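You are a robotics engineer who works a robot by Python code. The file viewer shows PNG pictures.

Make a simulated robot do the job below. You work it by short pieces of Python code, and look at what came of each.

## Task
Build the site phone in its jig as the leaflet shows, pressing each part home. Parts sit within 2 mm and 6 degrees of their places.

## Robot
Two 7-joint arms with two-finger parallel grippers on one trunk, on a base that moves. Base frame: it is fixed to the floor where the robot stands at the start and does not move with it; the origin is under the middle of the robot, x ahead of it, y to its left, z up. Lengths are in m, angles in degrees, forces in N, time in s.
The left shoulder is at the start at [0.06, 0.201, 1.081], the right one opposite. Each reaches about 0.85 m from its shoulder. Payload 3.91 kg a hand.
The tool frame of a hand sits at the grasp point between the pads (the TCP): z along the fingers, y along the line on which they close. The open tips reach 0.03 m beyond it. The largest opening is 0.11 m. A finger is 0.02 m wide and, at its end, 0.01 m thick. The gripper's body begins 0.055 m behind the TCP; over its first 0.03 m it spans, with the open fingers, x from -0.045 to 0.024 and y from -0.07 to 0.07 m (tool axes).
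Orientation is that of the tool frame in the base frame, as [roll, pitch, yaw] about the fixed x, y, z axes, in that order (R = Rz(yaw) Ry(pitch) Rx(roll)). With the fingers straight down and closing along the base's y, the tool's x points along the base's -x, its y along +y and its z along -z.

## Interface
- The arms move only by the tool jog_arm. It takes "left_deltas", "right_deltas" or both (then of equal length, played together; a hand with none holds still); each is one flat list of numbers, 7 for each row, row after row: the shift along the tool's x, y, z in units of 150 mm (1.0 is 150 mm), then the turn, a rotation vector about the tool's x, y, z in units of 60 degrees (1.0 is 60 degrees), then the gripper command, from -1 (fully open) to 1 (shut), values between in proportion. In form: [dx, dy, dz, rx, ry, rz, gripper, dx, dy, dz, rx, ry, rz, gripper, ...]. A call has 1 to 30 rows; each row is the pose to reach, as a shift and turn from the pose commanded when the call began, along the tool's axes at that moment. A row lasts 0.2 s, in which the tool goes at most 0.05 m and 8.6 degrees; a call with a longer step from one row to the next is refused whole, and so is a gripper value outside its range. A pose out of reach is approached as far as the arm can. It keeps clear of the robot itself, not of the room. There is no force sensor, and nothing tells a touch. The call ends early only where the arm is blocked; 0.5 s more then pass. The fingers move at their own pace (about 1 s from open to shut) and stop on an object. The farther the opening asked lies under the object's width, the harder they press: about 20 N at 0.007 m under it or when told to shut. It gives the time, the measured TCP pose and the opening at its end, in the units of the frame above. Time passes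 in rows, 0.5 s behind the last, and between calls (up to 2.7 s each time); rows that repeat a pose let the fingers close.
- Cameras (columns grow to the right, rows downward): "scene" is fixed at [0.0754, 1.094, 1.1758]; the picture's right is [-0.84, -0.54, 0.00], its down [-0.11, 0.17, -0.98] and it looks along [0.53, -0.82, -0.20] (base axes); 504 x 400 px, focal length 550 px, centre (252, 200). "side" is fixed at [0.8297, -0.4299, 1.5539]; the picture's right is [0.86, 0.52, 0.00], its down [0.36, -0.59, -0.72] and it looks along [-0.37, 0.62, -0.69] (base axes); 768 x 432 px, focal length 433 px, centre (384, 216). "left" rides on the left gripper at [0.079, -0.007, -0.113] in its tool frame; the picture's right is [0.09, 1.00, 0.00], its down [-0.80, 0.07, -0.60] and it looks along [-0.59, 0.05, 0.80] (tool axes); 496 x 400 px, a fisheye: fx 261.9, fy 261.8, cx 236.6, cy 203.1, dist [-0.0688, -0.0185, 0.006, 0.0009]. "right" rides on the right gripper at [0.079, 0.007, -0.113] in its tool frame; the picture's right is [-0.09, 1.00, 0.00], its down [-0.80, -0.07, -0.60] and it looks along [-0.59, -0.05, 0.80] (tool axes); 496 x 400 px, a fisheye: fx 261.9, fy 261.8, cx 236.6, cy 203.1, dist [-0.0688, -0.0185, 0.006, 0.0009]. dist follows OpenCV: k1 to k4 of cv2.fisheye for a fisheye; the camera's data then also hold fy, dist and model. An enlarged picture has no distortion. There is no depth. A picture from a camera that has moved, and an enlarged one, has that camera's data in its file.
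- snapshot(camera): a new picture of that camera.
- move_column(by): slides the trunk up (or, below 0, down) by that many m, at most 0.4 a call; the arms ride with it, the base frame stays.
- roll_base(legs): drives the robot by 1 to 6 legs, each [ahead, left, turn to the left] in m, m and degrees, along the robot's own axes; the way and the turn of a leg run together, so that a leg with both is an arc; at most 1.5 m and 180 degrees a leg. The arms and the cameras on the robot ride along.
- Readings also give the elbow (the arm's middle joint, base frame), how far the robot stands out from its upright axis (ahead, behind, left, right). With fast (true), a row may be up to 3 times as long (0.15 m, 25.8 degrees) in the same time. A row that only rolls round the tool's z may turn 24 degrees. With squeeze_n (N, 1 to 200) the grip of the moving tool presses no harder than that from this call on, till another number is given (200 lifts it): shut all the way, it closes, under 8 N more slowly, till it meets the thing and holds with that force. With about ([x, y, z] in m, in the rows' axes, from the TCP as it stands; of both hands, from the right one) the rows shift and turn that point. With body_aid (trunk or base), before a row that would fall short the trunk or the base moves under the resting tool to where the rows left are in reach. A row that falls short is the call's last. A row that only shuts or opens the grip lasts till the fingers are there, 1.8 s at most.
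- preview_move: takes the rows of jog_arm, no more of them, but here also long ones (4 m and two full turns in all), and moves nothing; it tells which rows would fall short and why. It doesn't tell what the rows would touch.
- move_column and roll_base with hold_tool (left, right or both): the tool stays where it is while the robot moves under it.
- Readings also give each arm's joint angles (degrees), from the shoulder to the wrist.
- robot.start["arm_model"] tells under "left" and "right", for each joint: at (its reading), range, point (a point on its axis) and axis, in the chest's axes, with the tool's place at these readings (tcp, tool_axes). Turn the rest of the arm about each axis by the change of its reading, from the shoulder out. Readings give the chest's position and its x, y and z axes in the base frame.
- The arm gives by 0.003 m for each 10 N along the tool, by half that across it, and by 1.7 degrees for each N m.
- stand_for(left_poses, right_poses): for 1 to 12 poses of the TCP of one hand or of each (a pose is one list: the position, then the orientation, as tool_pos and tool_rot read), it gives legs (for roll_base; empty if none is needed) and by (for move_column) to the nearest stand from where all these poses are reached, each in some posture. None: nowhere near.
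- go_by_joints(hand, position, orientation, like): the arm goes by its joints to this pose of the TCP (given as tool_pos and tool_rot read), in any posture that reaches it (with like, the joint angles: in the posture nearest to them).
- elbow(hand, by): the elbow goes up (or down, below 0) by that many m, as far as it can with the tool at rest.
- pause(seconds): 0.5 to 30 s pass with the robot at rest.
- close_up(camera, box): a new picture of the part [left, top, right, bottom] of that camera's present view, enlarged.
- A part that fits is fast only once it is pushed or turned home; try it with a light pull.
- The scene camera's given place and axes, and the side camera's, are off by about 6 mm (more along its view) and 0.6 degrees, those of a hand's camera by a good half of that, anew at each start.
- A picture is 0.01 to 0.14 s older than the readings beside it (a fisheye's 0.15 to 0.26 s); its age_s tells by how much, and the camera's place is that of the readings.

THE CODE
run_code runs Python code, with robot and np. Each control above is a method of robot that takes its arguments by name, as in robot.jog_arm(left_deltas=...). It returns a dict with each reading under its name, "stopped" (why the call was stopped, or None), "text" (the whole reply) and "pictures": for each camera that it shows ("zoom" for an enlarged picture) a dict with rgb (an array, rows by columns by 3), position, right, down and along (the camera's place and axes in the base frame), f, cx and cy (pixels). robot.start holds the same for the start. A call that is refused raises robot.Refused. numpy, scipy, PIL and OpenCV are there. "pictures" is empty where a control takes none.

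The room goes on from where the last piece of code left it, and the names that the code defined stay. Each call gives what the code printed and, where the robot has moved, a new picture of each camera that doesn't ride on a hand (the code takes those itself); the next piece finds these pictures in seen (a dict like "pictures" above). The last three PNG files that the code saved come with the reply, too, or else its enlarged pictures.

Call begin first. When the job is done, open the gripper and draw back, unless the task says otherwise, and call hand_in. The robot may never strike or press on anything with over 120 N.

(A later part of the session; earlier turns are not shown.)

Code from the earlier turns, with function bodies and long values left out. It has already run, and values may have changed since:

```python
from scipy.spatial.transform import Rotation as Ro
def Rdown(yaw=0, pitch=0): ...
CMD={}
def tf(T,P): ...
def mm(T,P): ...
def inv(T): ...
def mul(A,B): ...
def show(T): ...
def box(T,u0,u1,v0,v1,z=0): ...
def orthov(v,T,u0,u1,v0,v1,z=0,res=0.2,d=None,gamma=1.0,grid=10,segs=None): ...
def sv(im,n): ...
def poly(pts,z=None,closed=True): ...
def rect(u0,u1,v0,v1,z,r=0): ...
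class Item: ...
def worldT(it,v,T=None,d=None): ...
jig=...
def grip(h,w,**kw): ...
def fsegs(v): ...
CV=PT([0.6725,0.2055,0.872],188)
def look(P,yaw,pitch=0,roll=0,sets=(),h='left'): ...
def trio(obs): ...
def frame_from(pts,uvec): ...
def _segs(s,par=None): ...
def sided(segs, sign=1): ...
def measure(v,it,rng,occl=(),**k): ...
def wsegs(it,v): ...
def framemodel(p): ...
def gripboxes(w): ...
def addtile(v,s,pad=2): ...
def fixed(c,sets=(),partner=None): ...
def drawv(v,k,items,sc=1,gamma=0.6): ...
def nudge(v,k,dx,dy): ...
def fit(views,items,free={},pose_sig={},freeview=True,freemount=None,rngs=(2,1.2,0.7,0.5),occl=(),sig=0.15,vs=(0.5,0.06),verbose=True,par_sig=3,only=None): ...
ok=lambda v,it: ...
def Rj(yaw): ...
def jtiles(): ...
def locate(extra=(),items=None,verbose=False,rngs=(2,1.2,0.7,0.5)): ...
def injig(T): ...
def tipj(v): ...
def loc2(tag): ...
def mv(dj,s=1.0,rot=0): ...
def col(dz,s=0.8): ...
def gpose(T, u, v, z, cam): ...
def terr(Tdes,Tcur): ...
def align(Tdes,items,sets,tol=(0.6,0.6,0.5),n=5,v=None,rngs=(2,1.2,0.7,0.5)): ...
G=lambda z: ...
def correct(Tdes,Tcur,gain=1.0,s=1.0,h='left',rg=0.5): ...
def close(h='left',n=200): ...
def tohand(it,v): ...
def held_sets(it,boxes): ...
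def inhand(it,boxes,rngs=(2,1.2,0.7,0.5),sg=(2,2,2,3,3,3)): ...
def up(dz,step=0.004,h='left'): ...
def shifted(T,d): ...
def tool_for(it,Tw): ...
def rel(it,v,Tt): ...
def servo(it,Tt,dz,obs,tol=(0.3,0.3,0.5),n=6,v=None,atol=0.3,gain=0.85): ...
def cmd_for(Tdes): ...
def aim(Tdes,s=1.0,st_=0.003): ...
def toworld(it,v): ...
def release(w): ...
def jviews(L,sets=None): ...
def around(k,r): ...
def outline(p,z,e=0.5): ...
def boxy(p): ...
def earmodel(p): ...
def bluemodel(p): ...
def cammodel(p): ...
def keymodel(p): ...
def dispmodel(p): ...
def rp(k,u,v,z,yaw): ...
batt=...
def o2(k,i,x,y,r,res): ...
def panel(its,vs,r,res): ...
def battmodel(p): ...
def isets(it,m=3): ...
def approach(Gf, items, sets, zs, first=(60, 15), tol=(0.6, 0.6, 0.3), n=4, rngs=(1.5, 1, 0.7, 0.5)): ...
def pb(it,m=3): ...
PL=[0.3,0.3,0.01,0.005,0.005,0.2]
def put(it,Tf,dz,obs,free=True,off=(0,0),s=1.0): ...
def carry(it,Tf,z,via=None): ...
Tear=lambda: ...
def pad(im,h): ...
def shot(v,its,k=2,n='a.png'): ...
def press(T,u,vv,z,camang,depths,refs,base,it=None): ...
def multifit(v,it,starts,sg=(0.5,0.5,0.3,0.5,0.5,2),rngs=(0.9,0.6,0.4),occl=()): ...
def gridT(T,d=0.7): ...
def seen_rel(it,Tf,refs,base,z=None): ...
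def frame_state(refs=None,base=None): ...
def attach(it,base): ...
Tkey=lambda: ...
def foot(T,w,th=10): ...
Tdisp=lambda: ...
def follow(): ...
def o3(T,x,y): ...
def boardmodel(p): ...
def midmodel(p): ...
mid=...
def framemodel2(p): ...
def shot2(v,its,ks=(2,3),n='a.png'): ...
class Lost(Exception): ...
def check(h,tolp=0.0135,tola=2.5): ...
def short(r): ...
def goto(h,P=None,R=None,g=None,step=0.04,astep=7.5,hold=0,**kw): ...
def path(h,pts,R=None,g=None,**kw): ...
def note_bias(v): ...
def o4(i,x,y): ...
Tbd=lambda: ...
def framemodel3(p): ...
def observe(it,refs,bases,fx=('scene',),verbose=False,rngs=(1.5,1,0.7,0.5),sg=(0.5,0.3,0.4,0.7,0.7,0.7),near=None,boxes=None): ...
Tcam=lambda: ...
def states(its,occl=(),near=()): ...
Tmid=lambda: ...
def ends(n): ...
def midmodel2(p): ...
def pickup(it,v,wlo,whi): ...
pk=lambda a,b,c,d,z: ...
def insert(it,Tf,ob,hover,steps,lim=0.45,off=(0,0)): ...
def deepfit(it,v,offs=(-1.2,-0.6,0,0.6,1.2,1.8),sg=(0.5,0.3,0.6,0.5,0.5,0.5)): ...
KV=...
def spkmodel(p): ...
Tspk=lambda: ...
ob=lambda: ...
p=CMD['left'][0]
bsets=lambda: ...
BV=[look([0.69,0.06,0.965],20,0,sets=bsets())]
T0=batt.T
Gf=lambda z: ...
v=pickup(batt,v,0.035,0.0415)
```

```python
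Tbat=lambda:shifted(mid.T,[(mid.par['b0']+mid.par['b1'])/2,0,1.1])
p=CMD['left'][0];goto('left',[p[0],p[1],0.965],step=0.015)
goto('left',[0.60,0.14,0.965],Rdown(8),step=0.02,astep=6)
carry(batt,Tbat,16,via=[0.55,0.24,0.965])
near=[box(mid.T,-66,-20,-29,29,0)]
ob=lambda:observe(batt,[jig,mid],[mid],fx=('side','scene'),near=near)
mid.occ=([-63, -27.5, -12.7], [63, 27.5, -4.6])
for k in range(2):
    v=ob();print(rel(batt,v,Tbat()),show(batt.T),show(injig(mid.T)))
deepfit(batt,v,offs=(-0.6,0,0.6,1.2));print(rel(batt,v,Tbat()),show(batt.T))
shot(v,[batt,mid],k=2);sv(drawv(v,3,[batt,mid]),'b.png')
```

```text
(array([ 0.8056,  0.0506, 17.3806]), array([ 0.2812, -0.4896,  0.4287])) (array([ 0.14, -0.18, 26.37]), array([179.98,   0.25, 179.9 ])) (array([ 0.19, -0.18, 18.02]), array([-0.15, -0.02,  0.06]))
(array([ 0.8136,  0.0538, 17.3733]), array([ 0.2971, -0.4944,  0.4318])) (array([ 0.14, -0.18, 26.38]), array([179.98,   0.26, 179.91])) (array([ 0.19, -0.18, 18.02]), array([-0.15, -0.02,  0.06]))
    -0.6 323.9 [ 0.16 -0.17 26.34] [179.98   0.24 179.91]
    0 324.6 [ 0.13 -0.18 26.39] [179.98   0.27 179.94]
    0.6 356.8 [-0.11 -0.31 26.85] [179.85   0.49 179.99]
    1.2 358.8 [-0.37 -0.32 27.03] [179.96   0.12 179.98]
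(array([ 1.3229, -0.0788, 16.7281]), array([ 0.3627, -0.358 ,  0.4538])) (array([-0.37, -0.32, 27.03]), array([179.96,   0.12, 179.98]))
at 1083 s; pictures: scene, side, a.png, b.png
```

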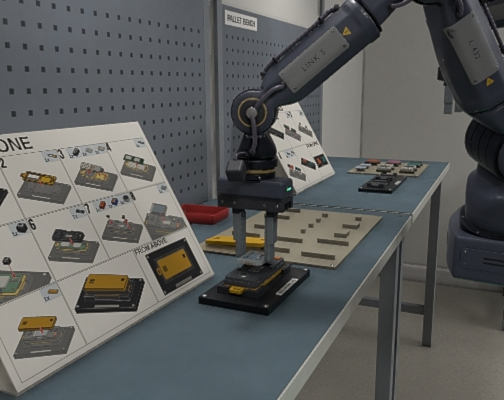

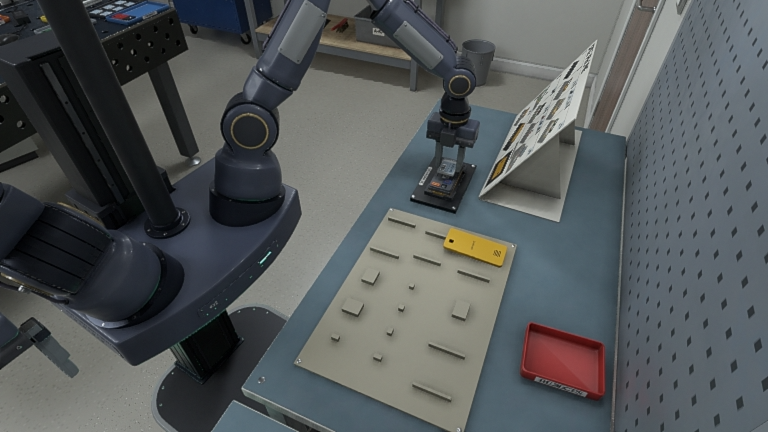

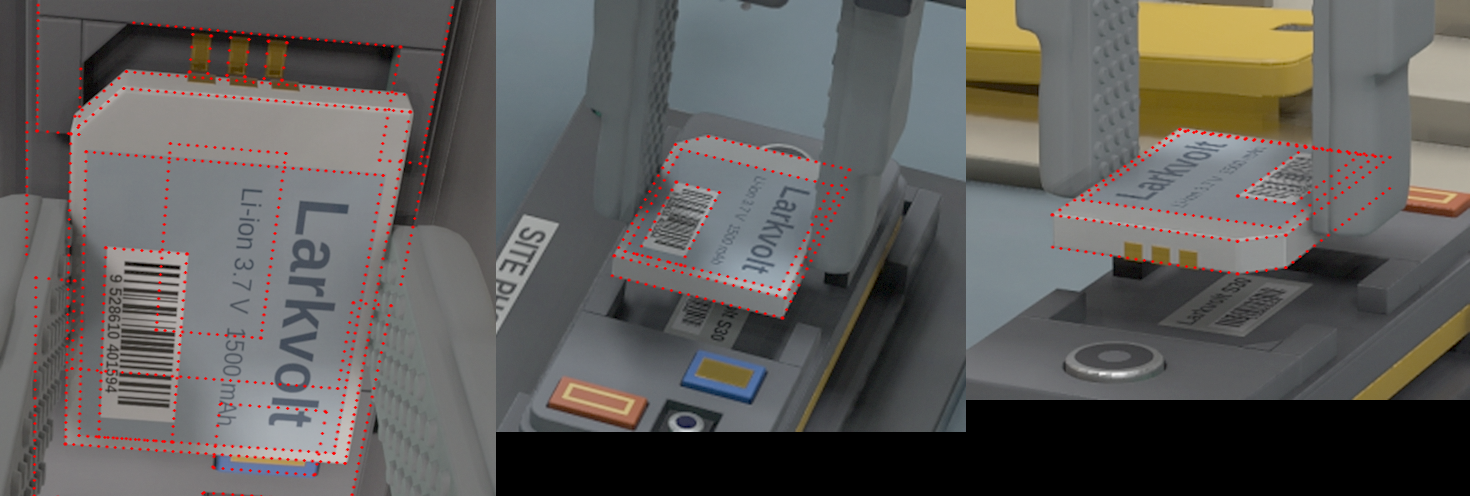

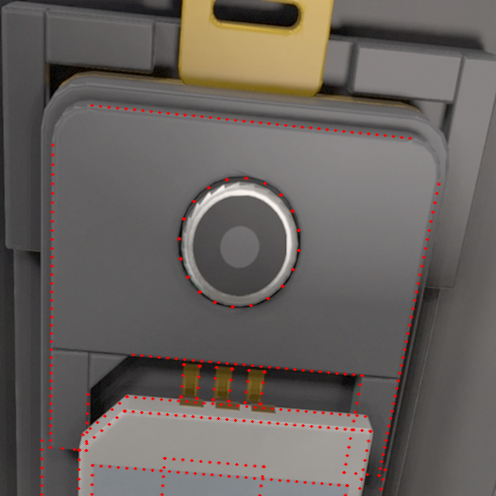

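```python
v=ob();print(rel(batt,v,Tbat()),show(batt.T));note_bias(v)
for dz in (12,9,7): v=put(batt,Tbat,dz,ob)
deepfit(batt,v,offs=(-0.6,0,0.6));print(rel(batt,v,Tbat()),show(batt.T))
shot(v,[batt,mid],k=2);sv(drawv(v,3,[batt,mid]),'b.png')
```

```text
(array([ 1.0345,  0.0035, 16.8997]), array([ 0.3948, -0.7135,  0.5321])) (array([-0.07, -0.23, 26.86]), array([179.89,   0.49, 179.96]))
  aim 12.0 part [-0.58  0.12 11.74] [-0.08  0.08 -0.49] | hand [-0.04 -0.22 26.82] [179.96   0.38 179.89] bias [ 0.06 -0.27  1.07]
  aim 9.0 part [ 0.7  -0.7   8.78] [-0.1   0.09  0.02] | hand [-0.02 -0.23 26.81] [ 179.92    0.28 -179.97] bias [-0.55 -1.22  0.99]
  aim 7.0 part [0.52 0.24 6.94] [-0.08  0.1   0.02] | hand [-0.01 -0.24 26.8 ] [ 179.92    0.34 -179.93] bias [ 0.21 -1.29  1.06]
    -0.6 467.3 [-0.   -0.24 26.8 ] [ 179.92    0.34 -179.92]
    0 467.8 [-0.01 -0.24 26.8 ] [ 179.92    0.34 -179.93]
    0.6 467.9 [-0.01 -0.24 26.8 ] [ 179.92    0.35 -179.93]
(array([0.5211, 0.242 , 6.9329]), array([-0.0816,  0.1012,  0.0151])) (array([-0.01, -0.24, 26.8 ]), array([ 179.92,    0.35, -179.93]))
at 1088 s; pictures: scene, side, a.png, b.png
```

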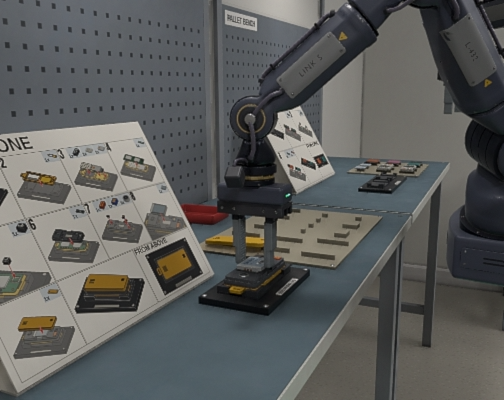

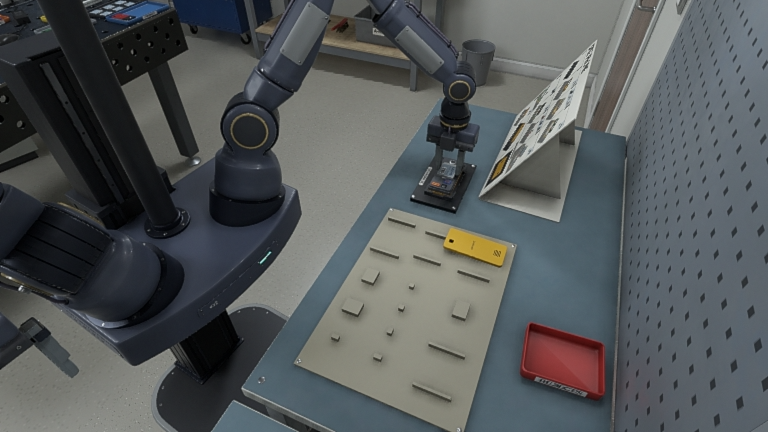

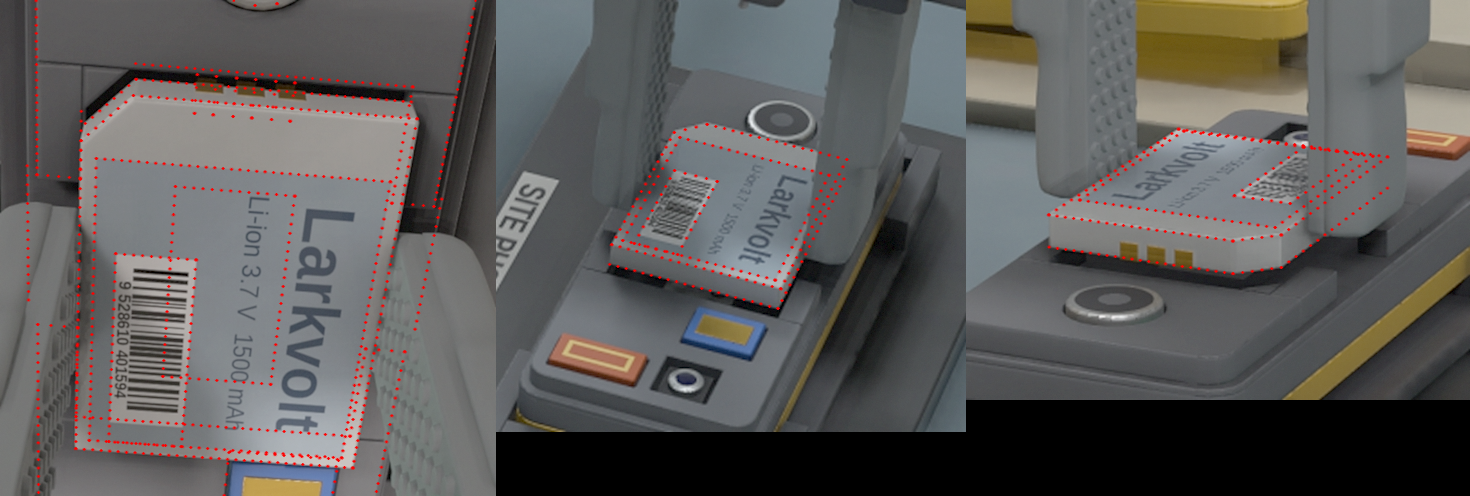

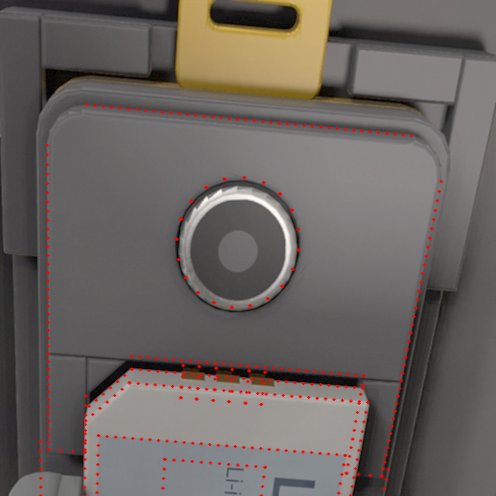

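```python
v=insert(batt,Tbat,ob,(8.5,6),(3.2,1.2),lim=0.2)
shot(v,[batt,mid],k=2)
```

```text
aim 8.5 part [-0.74 -0.2   8.21] [-0.12 -0.08  0.03] | hand [-0.04 -0.22 26.74] [179.87   0.48 179.96] bias [-0.36 -0.2   0.77]
  aim 6.0 part [-0.32  0.8   6.18] [-0.09  0.    0.01] | hand [-0.05 -0.2  26.81] [179.93   0.43 179.99] bias [ 0.55 -0.27  1.3 ]
  aim 7.5 part [-0.3  -0.13  7.42] [-0.11 -0.05  0.02] | hand [-0.04 -0.21 26.79] [179.87   0.41 179.93] bias [-0.15 -0.44  0.98]
  aim 6.0 part [-0.04  0.03  6.24] [-0.09 -0.04  0.05] | hand [-0.03 -0.23 26.76] [179.85   0.45 179.99] bias [ 0.02 -0.61  1.24]
  aim 3.2 part [ 0.02 -0.13  2.74] [-0.06  0.06  0.12] | hand [-0.04 -0.21 26.85] [179.95   0.35 179.98] bias [-0.36 -0.85  0.69]
  aim 1.2 part [-0.23 -0.08  1.15] [-0.14  0.    0.17] | hand [-0.05 -0.23 26.78] [179.93   0.44 179.96] bias [-0.1  -0.48  0.94]
at 1097 s; pictures: scene, side, a.png
```

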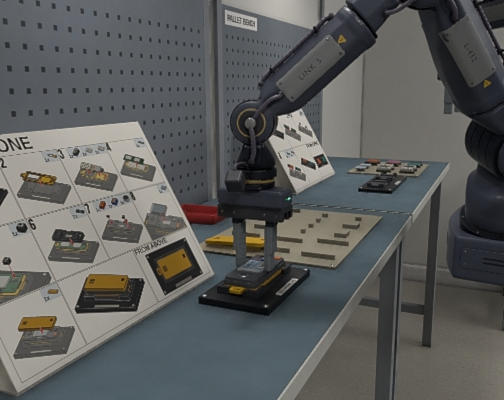

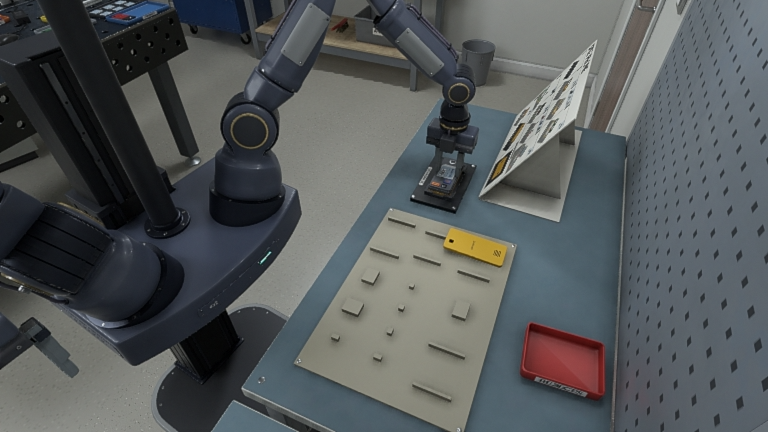

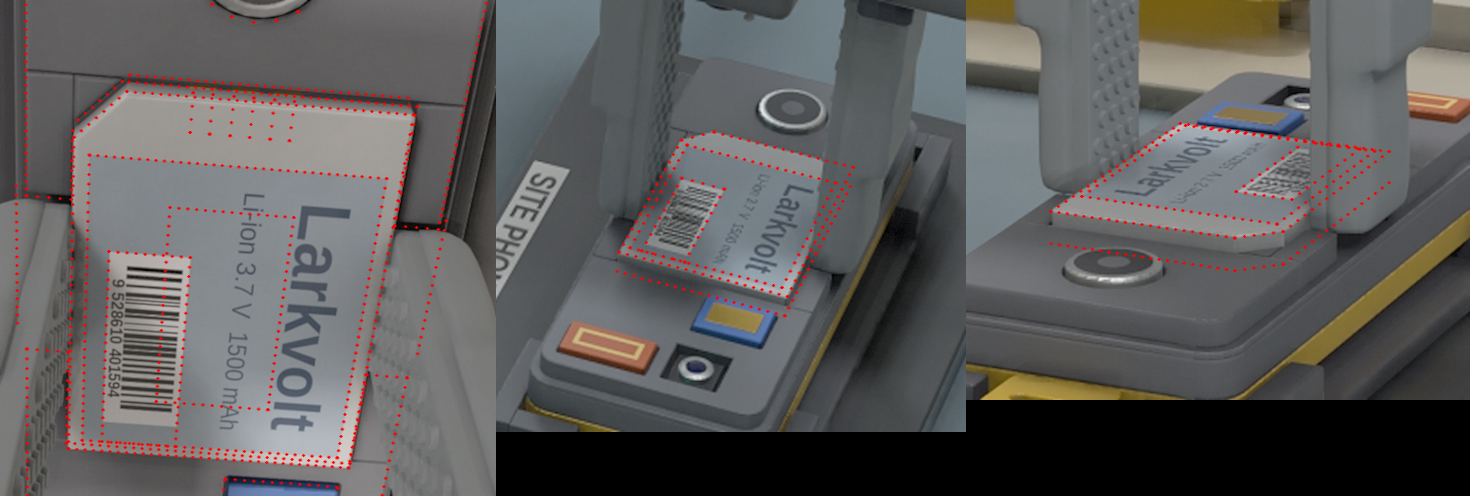

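```python
for dz in (-0.5,-2.5,-4.5): v=put(batt,Tbat,dz,ob,free=False)
shot(v,[batt,mid],k=2)
```

```text
aim -0.5 part [0.08 0.08 0.22] [ 0.09 -0.2   0.17] | hand [-0.07 -0.23 26.87] [179.95   0.46 179.89] bias [ 0.2  -0.57  1.86]
  aim -2.5 part [0.05 0.08 0.18] [ 0.12 -0.27  0.2 ] | hand [-0.08 -0.23 26.88] [179.94   0.47 179.89] bias [ 0.02 -0.71  3.75]
  aim -4.5 part [0.09 0.07 0.13] [ 0.13 -0.22  0.19] | hand [-0.07 -0.23 26.86] [179.94   0.48 179.89] bias [ 0.05 -0.72  5.68]
at 1101 s; pictures: scene, side, a.png
```

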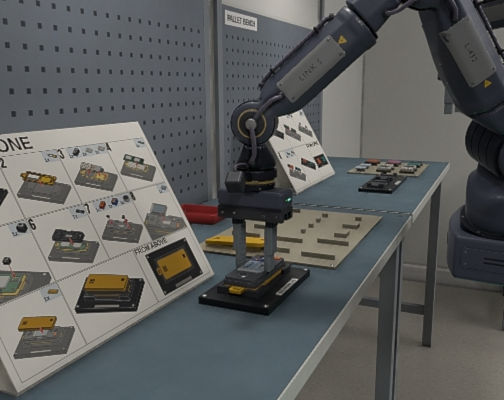

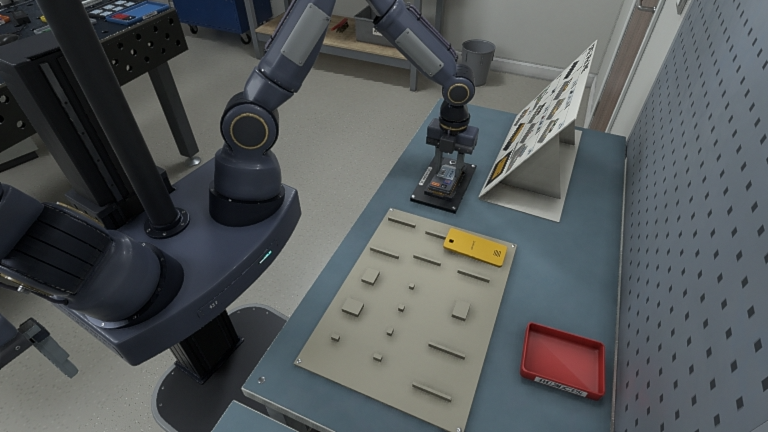

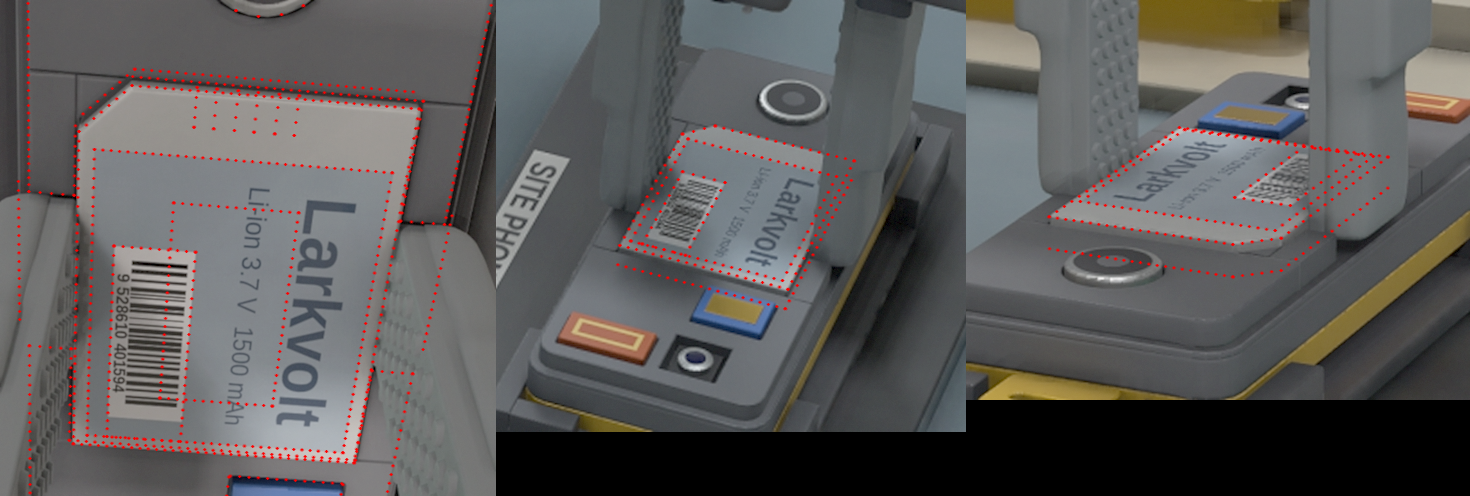

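```python
v=put(batt,Tbat,-7,ob,free=False)
T_=Tbat();M0=mid.T
aim(tool_for(batt,shifted(T_,[0,0,-1])),s=0.5)
aim(tool_for(batt,shifted(T_,[0,0,1.8])))
v=states([mid],occl=[batt],near=[box(mid.T,-66,66,-29,29,0)])
print('battery in jig',show(injig(worldT(batt,v))),'seat',show(injig(T_)))
sv(np.hstack([drawv(f,k,[mid]) for f in v.others[1:] for k in (0,1)]),'a.png')
```

```text
aim -7.0 part [ 0.07  0.11 -0.16] [0.15 0.15 0.25] | hand [-0.13 -0.21 26.78] [179.9    0.39 179.76] bias [ 0.1  -0.76  7.82]
  mid in jig [-0.07 -0.07 18.62] [-0.62 -0.04  0.2 ]
   tip [-4.3   0.28 16.83] w 0.039
battery in jig (array([-4.15,  0.04, 20.09]), array([-0.7 , -0.08,  0.2 ])) seat (array([-4.03, -0.25, 19.12]), array([-0.61, -0.02,  0.06]))
at 1106 s; pictures: scene, side, a.png
```

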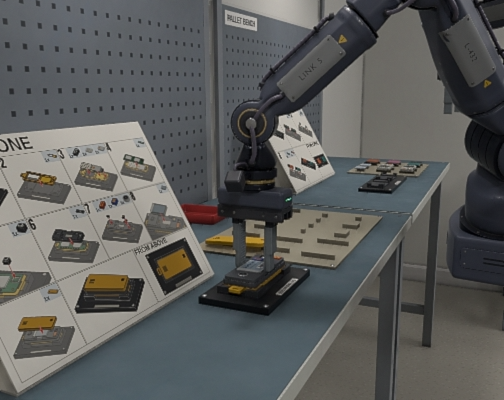

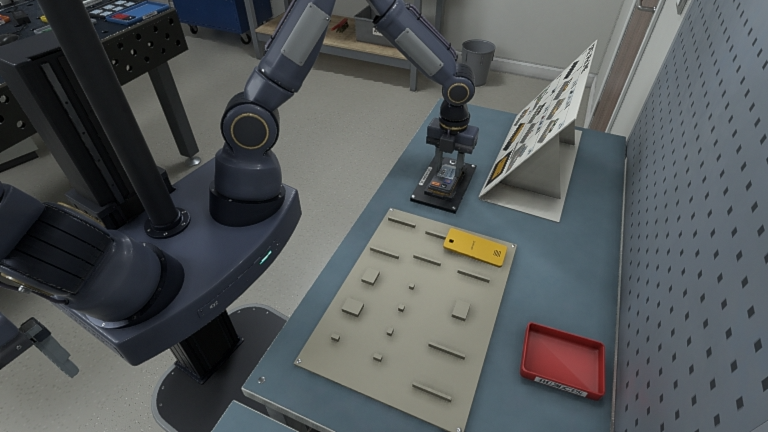

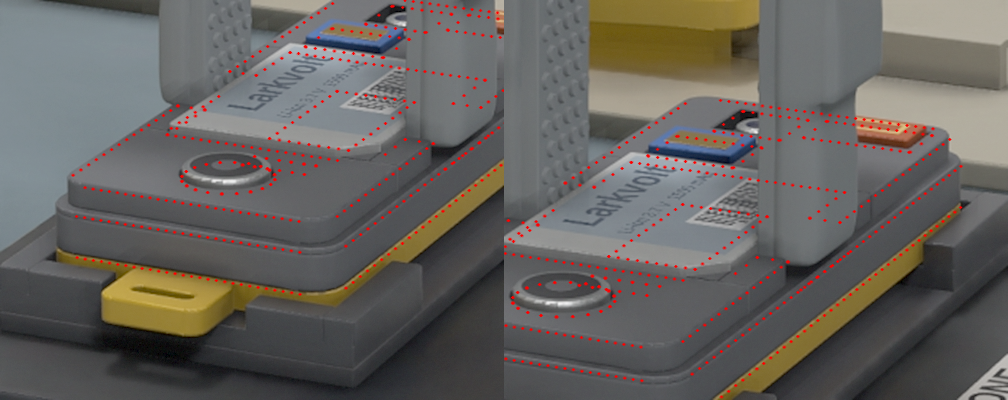

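```python
up(1.2)
v=states([mid],occl=[batt],near=[box(mid.T,-66,66,-29,29,0)])
print('battery in jig',show(injig(worldT(batt,v))))
sv(np.hstack([drawv(f,k,[mid]) for f in v.others[1:] for k in (0,1)]),'a.png')
for dz in (0,-2.5,-4.5):
    aim(tool_for(batt,shifted(T_,[0,0,dz])))
v=states([mid],occl=[batt],near=[box(mid.T,-66,66,-29,29,0)])
print('battery in jig',show(injig(worldT(batt,v))))
v=put(batt,Tbat,-1,ob,free=False);print(show(injig(mid.T)))
```

```text
mid in jig [ 0.08 -0.18 19.31] [-0.53  0.11  0.26]
   tip [-4.49  0.18 17.6 ] w 0.039
battery in jig (array([-4.34, -0.06, 20.86]), array([-0.6 ,  0.02,  0.33]))
  mid in jig [-0.19 -0.03 17.73] [-0.61  0.03  0.13]
   tip [-4.72  0.34 15.92] w 0.039
battery in jig (array([-4.57,  0.11, 19.18]), array([-0.67,  0.05,  0.16]))
  aim -1.0 part [-0.54  0.06  0.14] [ 0.12 -0.17  0.14] | hand [-0.06 -0.22 26.67] [179.85   0.64 179.73] bias [ 0.15 -0.06  2.09]
(array([ 0.14, -0.1 , 18.02]), array([-0.7 , -0.02,  0.06]))
at 1113 s; pictures: scene, side, a.png
```

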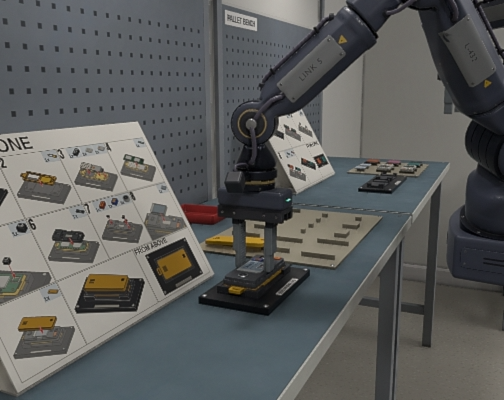

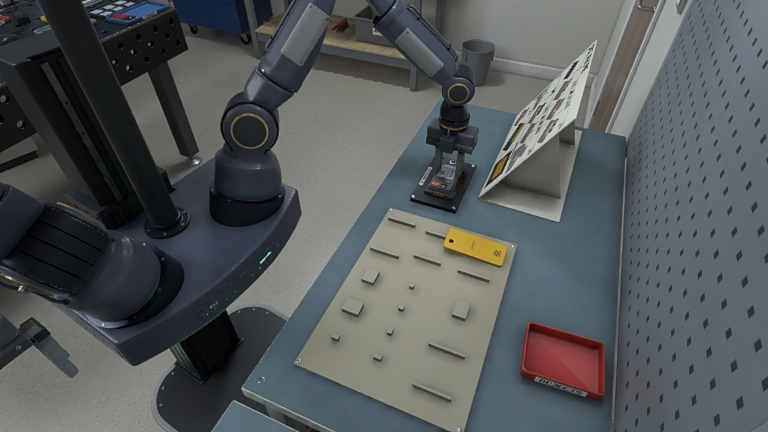

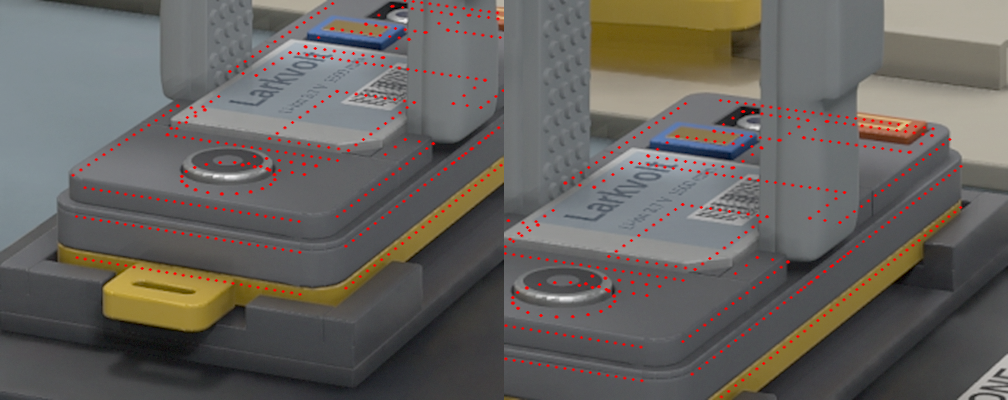

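```python
Rb=mul(inv(mid.T),worldT(batt,v))   # battery in housing
print(show(Rb))
Mn=(mm(jig.T,[0.1,0,18.0]),jig.T[1]@Ro.from_euler('x',0.06,degrees=True).as_matrix())
Tn=lambda:mul(Mn,Rb)
for dz in (0.4,-2.5):
    aim(tool_for(batt,shifted(Tn(),[0,0,dz])));v=ob();v=ob();print(show(injig(mid.T)),rel(batt,v,Tbat()))
aim(tool_for(batt,shifted(Tn(),[0,0,-0.3])));v=ob()
toworld(batt,v);release(0.047);up(12)
v=states([mid,batt],near=[box(mid.T,-66,66,-29,29,0)])
sv(np.hstack([drawv(f,k,[mid,batt]) for f in v.others[1:] for k in (0,1)]),'a.png')
```

```text
(array([-4.82,  0.06,  1.24]), array([ 0.14, -0.17,  0.12]))
(array([-0.08, -0.34, 18.02]), array([-0.23, -0.02,  0.06])) (array([-0.547 ,  0.1138,  0.2834]), array([ 0.1864, -0.2376,  0.2024]))
(array([-0.09, -0.18, 18.02]), array([-0.22, -0.02,  0.06])) (array([-0.538 ,  0.0764,  0.2336]), array([ 0.2464, -0.2342,  0.1561]))
  mid in jig [ 0.14 -0.38 17.84] [-0.09 -0.04  0.09]
  batt in jig [-3.93 -0.35 19.2 ] [-0.09 -0.33  0.1 ]
   tip [-4.21  0.49 27.75] w 0.0471
at 1120 s; pictures: scene, side, a.png
```

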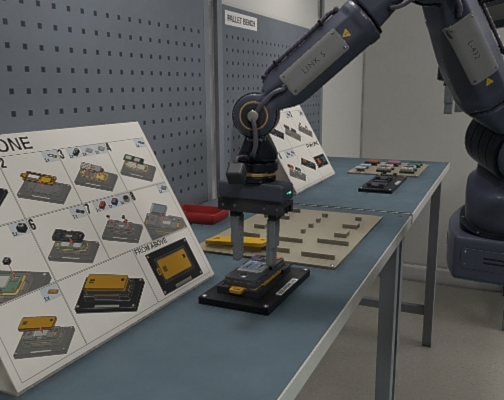

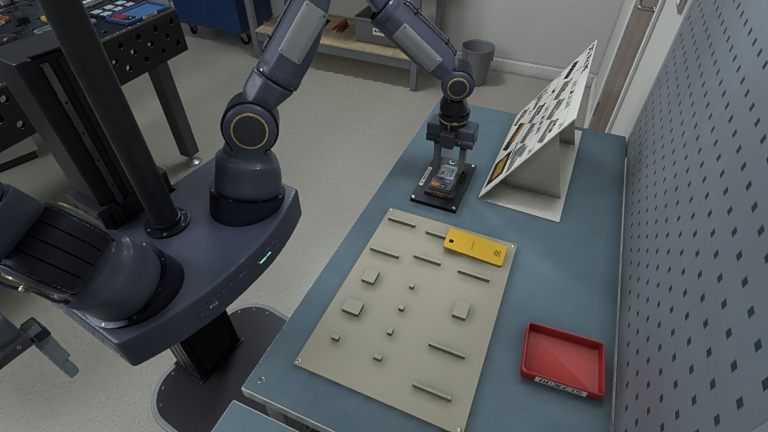

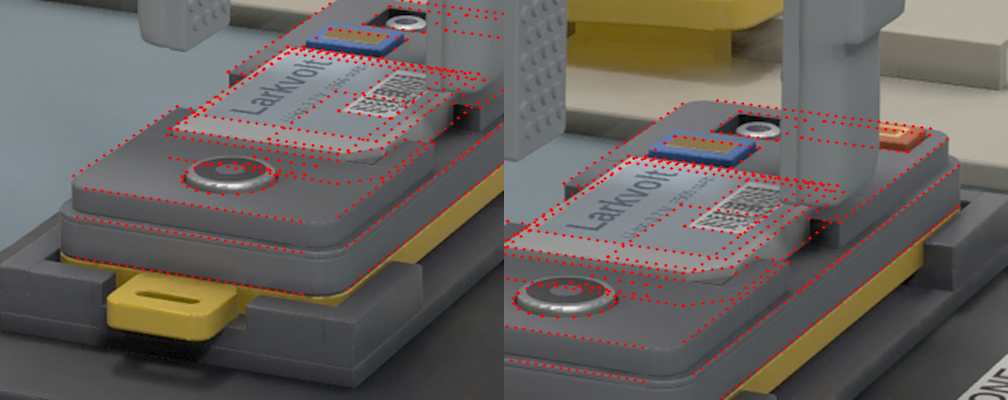

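```python
p=CMD['left'][0];goto('left',[p[0],p[1],0.975],step=0.015)
print(grip('left',0.11))
v=look(mm(jig.T,[25,0,110]),-82,0,sets=jtiles()+[box(mid.T,-66,0,-29,29,0),box(mid.T,0,66,-29,29,0)])
fit([v],[jig],rngs=(2,1.2,0.7,0.5),verbose=False,occl=[mid],vs=(1,0.06));fit([v],[jig,mid],pose_sig={'mid':PL},rngs=(0.7,0.5),vs=(1,0.06));print(show(injig(mid.T)))
OPENV=v
sv(orthov(v,mid.T,-85,75,-40,40,res=0.12,gamma=0.7),'a.png')
cs=lambda:[box(CV,-72,0,-30,42,0),box(CV,0,72,-30,42,0)]+jtiles()
goto('left',[0.58,0.24,0.985],Rdown(0),step=0.025)
CVV=[look([0.66,0.205,0.975],8,0,sets=cs())]
CVV.append(look([0.67,0.17,0.975],-70,0,sets=cs()))
goto('left',[0.66,0.205,0.98],Rdown(10),step=0.025)
CVV.append(look([0.67,0.215,0.975],95,0,sets=cs()))
for v in CVV: 
    try: fit([v],[jig],rngs=(2,1.2,0.7,0.5),occl=[mid],vs=(1,0.06))
    except Exception as ex: print(ex);v.d=np.zeros(6)
sv(np.vstack([orthov(v,CV,-80,80,-35,45,res=0.2,gamma=0.7) for v in CVV]),'b.png')
```

```text
0.1097
 jig [left n=782 med=0.045 in=0.91]
 mid [left n=439 med=0.109 in=0.77] T=[524.74 373.59 888.16] [-82.04  -0.03   0.03] sd=[0.04 0.05 0.01 0.   0.   0.05]
(array([ 0.16, -0.33, 18.02]), array([-0.13, -0.02,  0.06]))
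 jig [left n=801 med=0.067 in=0.81]
need at least one array to concatenate
 jig [left n=62 med=0.070 in=0.69]
at 1139 s; pictures: scene, side, a.png, b.png
```

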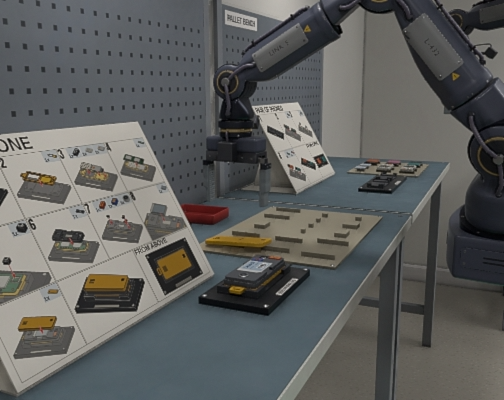

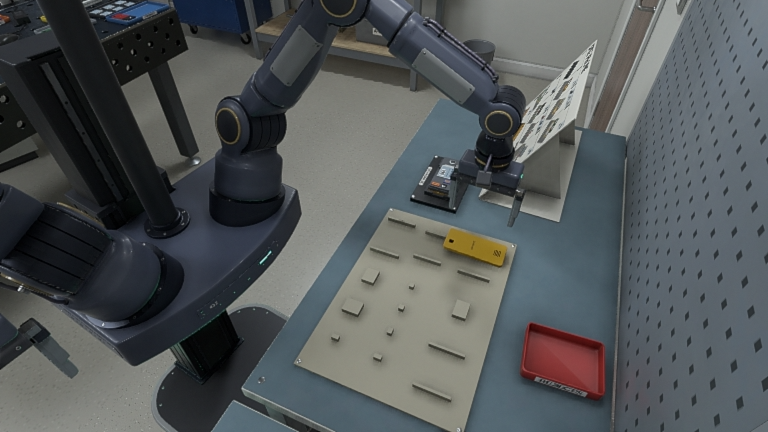

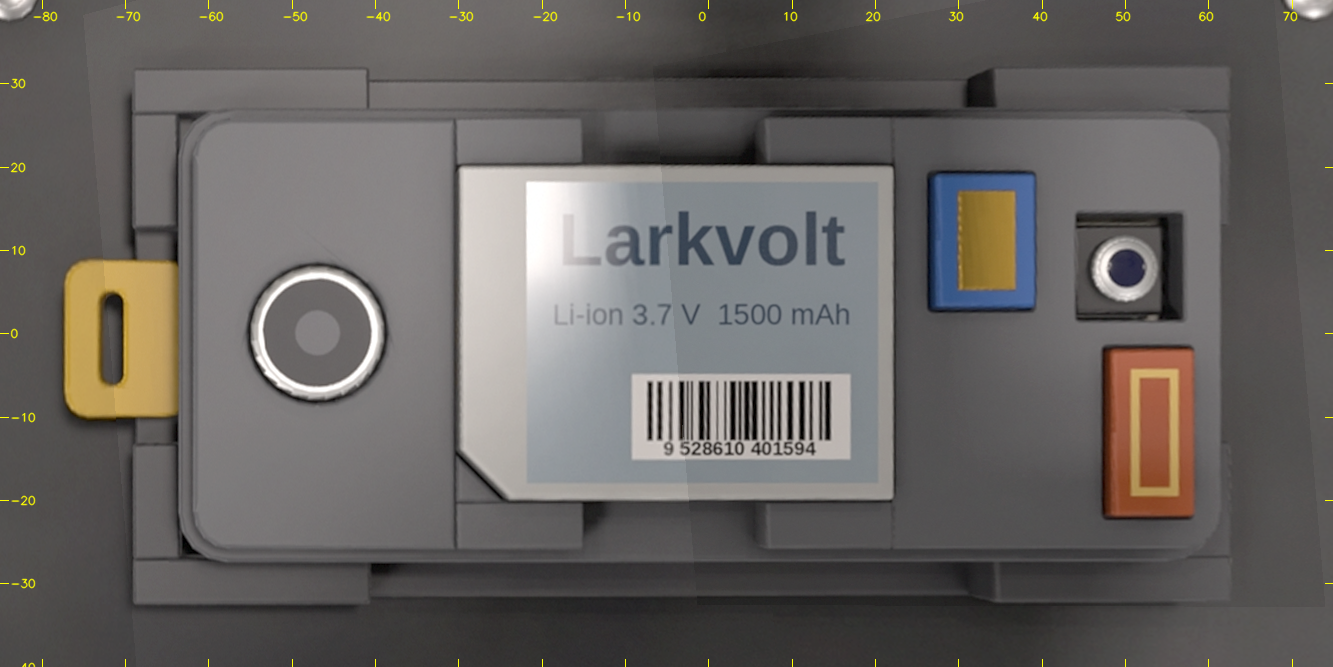

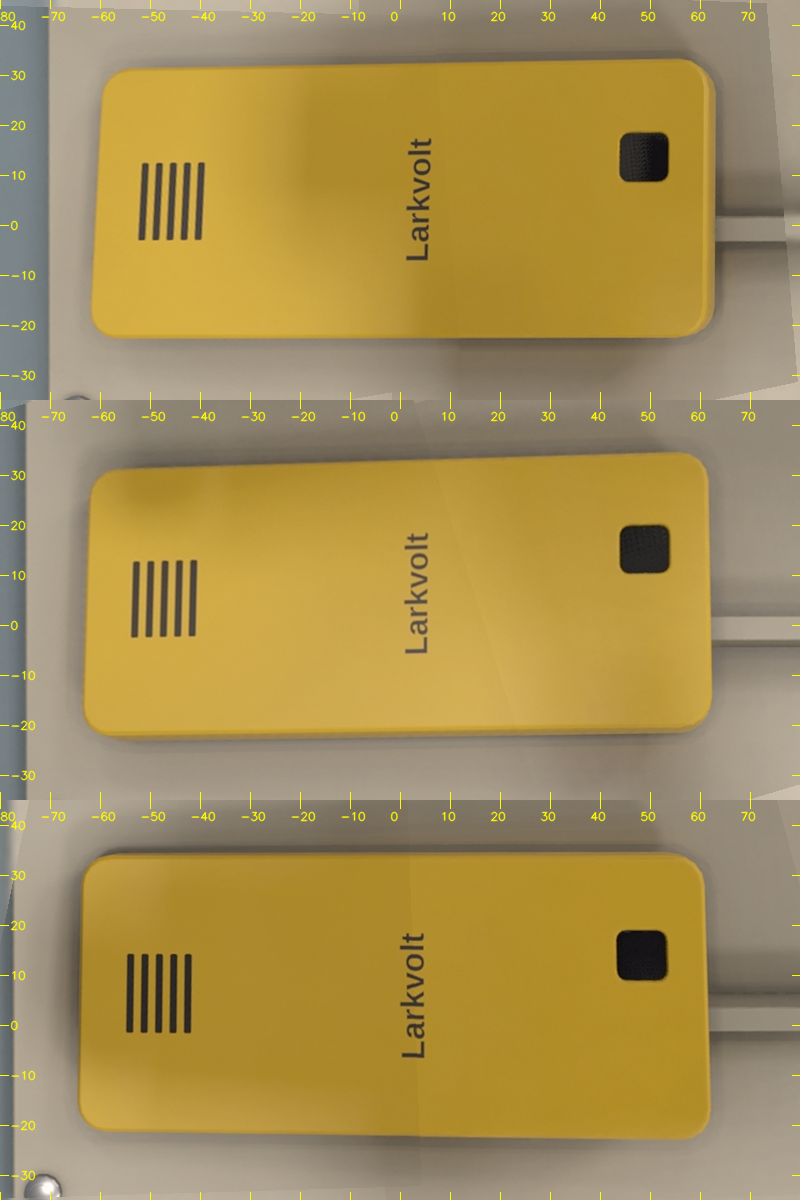

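```python
F=[[(-51,12.4),(-51.8,-3),(-39.6,12.4),(-40.4,-3),(48.8,13.6),(1.4,-7.0),(6.2,17)],
   [(-52.6,12.7),(-53.2,-2.4),(-41.2,13),(-41.6,-2.2),(48.9,15.2),(1.1,-5.6),(5.6,18)],
   [(-54,14.2),(-54,-1.6),(-42.4,14.2),(-42.4,-1.6),(48.4,14.0),(0.6,-6.4),(4.8,18)]]
Xs=[trio([(v,mm(CV,[*F[i][k],0])) for i,v in enumerate(CVV)]) for k in range(7)]
uvec=np.array(Xs[4])-np.mean(Xs[:4],0)
Tc=frame_from(Xs,CV[1][:,0]);print(show(Tc));print((tf(inv(Tc),np.array(Xs))*1000).round(1))
fsd=[fixed(c,[box(CV,-75,0,-30,42,-5),box(CV,0,75,-30,42,-5)],partner=CVV[0]) for c in('side','scene')]
sv(np.hstack([t['rgb'] for t in fsd[1].tiles]),'a.png');sv(np.hstack([t['rgb'] for t in fsd[0].tiles]),'b.png')
sv(np.vstack([orthov(v,Tc,-55,110,-38,38,res=0.2,gamma=0.7) for v in CVV]),'c.png')
```

```text
[0.7284 0.2001 0.8672] [0.72, 0.71, 0.53]
[0.726  0.2156 0.8688] [0.74, 0.66, 0.36]
[0.7166 0.1984 0.8677] [0.84, 0.78, 0.49]
[0.7143 0.2139 0.8692] [0.79, 0.7, 0.38]
[0.6263 0.1846 0.873 ] [0.73, 0.72, 0.47]
[0.6706 0.2116 0.8721] [0.76, 0.72, 0.44]
[0.6697 0.1873 0.8705] [0.7, 0.68, 0.44]
(array([693.14, 201.64, 869.8 ]), array([-171.72,   -3.25,   -4.97]))
[[-34.8   6.6  -0. ]
 [-34.5  -9.1   0.2]
 [-22.9   6.7  -0.2]
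 [-22.7  -9.1  -0.1]
 [ 68.7   7.2  -0.1]
 [ 21.  -13.2  -0. ]
 [ 25.2  10.9   0.3]]
at 1139 s; pictures: a.png, b.png, c.png
```

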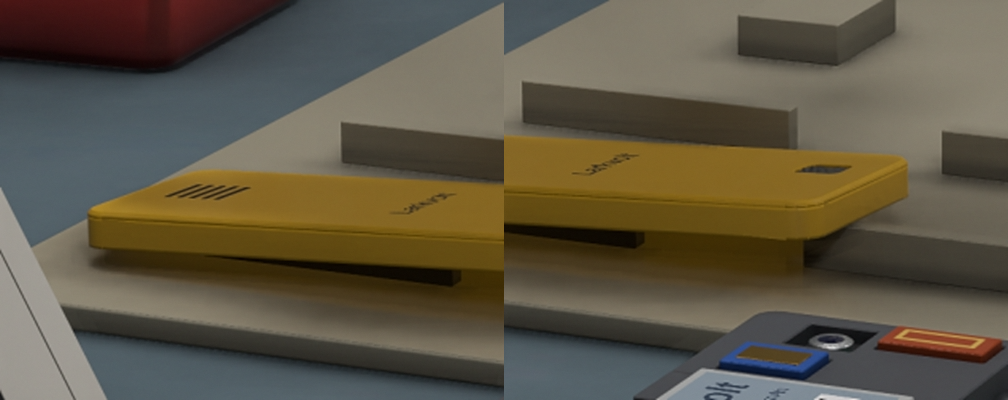

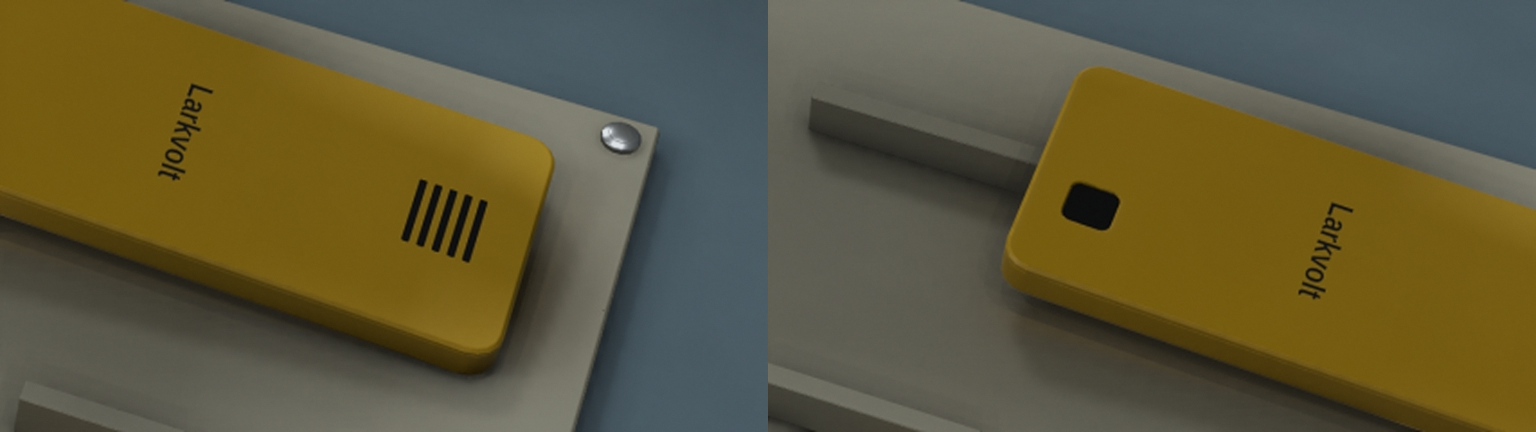

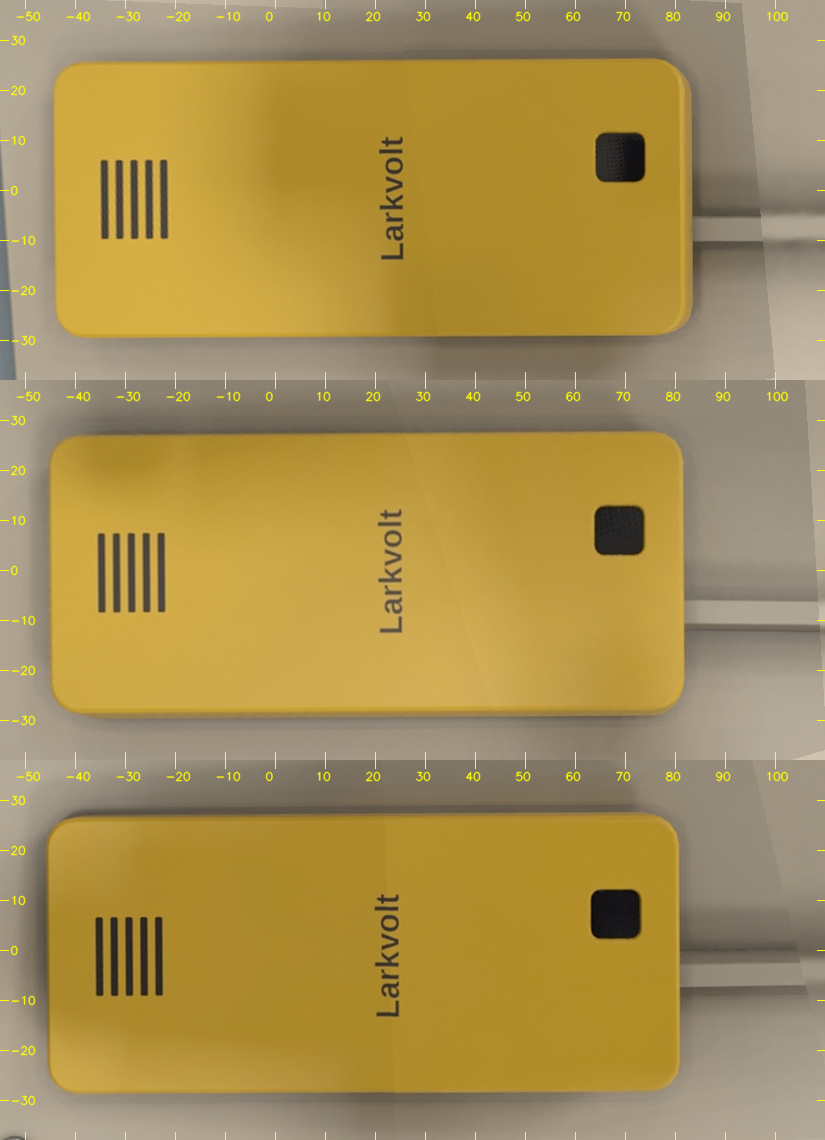

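```python
def covmodel(p):
    s=rect(-p.L,p.L,-p.W,p.W,p.e,7)+sided(rect(-p.L,p.L,-p.W,p.W,-p.t,7))
    for k in range(5):
        u=p.g+(k-2)*p.gd
        s+=poly([(u-p.gb,-p.gv+0.5),(u-p.gb,p.gv-0.5)],0,False)+poly([(u+p.gb,-p.gv+0.5),(u+p.gb,p.gv-0.5)],0,False)
    s+=rect(p.wu-p.wh,p.wu+p.wh,p.wv-p.wh,p.wv+p.wh,0,2)
    return s
Tc2=shifted(Tc,[18.2,-0.9,0])
cov=Item('cov',covmodel,dict(L=63.3,W=27.7,e=-0.8,t=8,g=-46.9,gd=2.98,gb=0.72,gv=7.8,wu=50.5,wv=8.1,wh=4.95),Tc2)
fit(CVV,[cov],pose_sig={'cov':[2,2,2,2,2,2]},rngs=(1.2,0.8),vs=(0.8,0.06))
VV=CVV+KV
for f in fsd: f.vs=(0.05,0.003)
fit(VV+fsd,[cov,jig],free={'cov':['L','W','e','t','g','gd','gb','wu','wv','wh']},pose_sig={'cov':[2,2,2,2,2,2]},rngs=(1,0.7,0.5,0.3),vs=(0.8,0.06),occl=[mid],only=lambda a,b:a.h=='left' or b is cov)
print([(v.d[:3]*1000).round(1) for v in VV])
sv(np.vstack([orthov(v,cov.T,-75,75,-35,35,res=0.18,gamma=0.7,segs=[(wsegs(cov,v),(255,0,0))]) for v in CVV]),'c.png')
sv(np.hstack([drawv(fsd[1],k,[cov]) for k in (0,1)]),'a.png');sv(np.hstack([drawv(fsd[0],k,[cov]) for k in (0,1)]),'b.png')
print((mm(cov.T,[[a*60,b*27,-cov.par['t']] for a in(-1,1) for b in(-1,1)])*1000).round(1))
```

```text
cov [left n=1020 med=0.028 in=0.94] T=[674.94 199.42 871.2 ] [-171.4    -3.66   -4.6 ] sd=[0.45 0.45 0.46 0.18 0.12 0.04]
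 cov [left n=2041 med=0.024 in=0.96] [side n=356 med=0.047 in=0.72] [scene n=371 med=0.069 in=0.80] T=[675.03 200.49 870.65] [-171.43   -3.53   -4.85] sd=[0.05 0.04 0.07 0.05 0.03 0.02] {'L': 63.6, 'W': 27.82, 'e': -0.95, 't': 8.48, 'g': -46.75, 'gd': 2.99, 'gb': 0.69, 'wu': 51.0, 'wv': 7.85, 'wh': 4.93}
 jig [left n=2936 med=0.084 in=0.76]
[array([0.1, 0.9, 0.1]), array([-0.3,  1.2, -0.7]), array([-0.5,  1. ,  0.4]), array([1.6, 1. , 0.9]), array([ 0.2,  1.1, -0.6]), array([0.1, 1.1, 0.5]), array([-0.1,  1.5,  0.5])]
[[729.8 236.7 860.8]
 [737.5 183.4 856.2]
 [611.3 218.8 868.2]
 [619.1 165.6 863.6]]
at 1139 s; pictures: c.png, a.png, b.png
```

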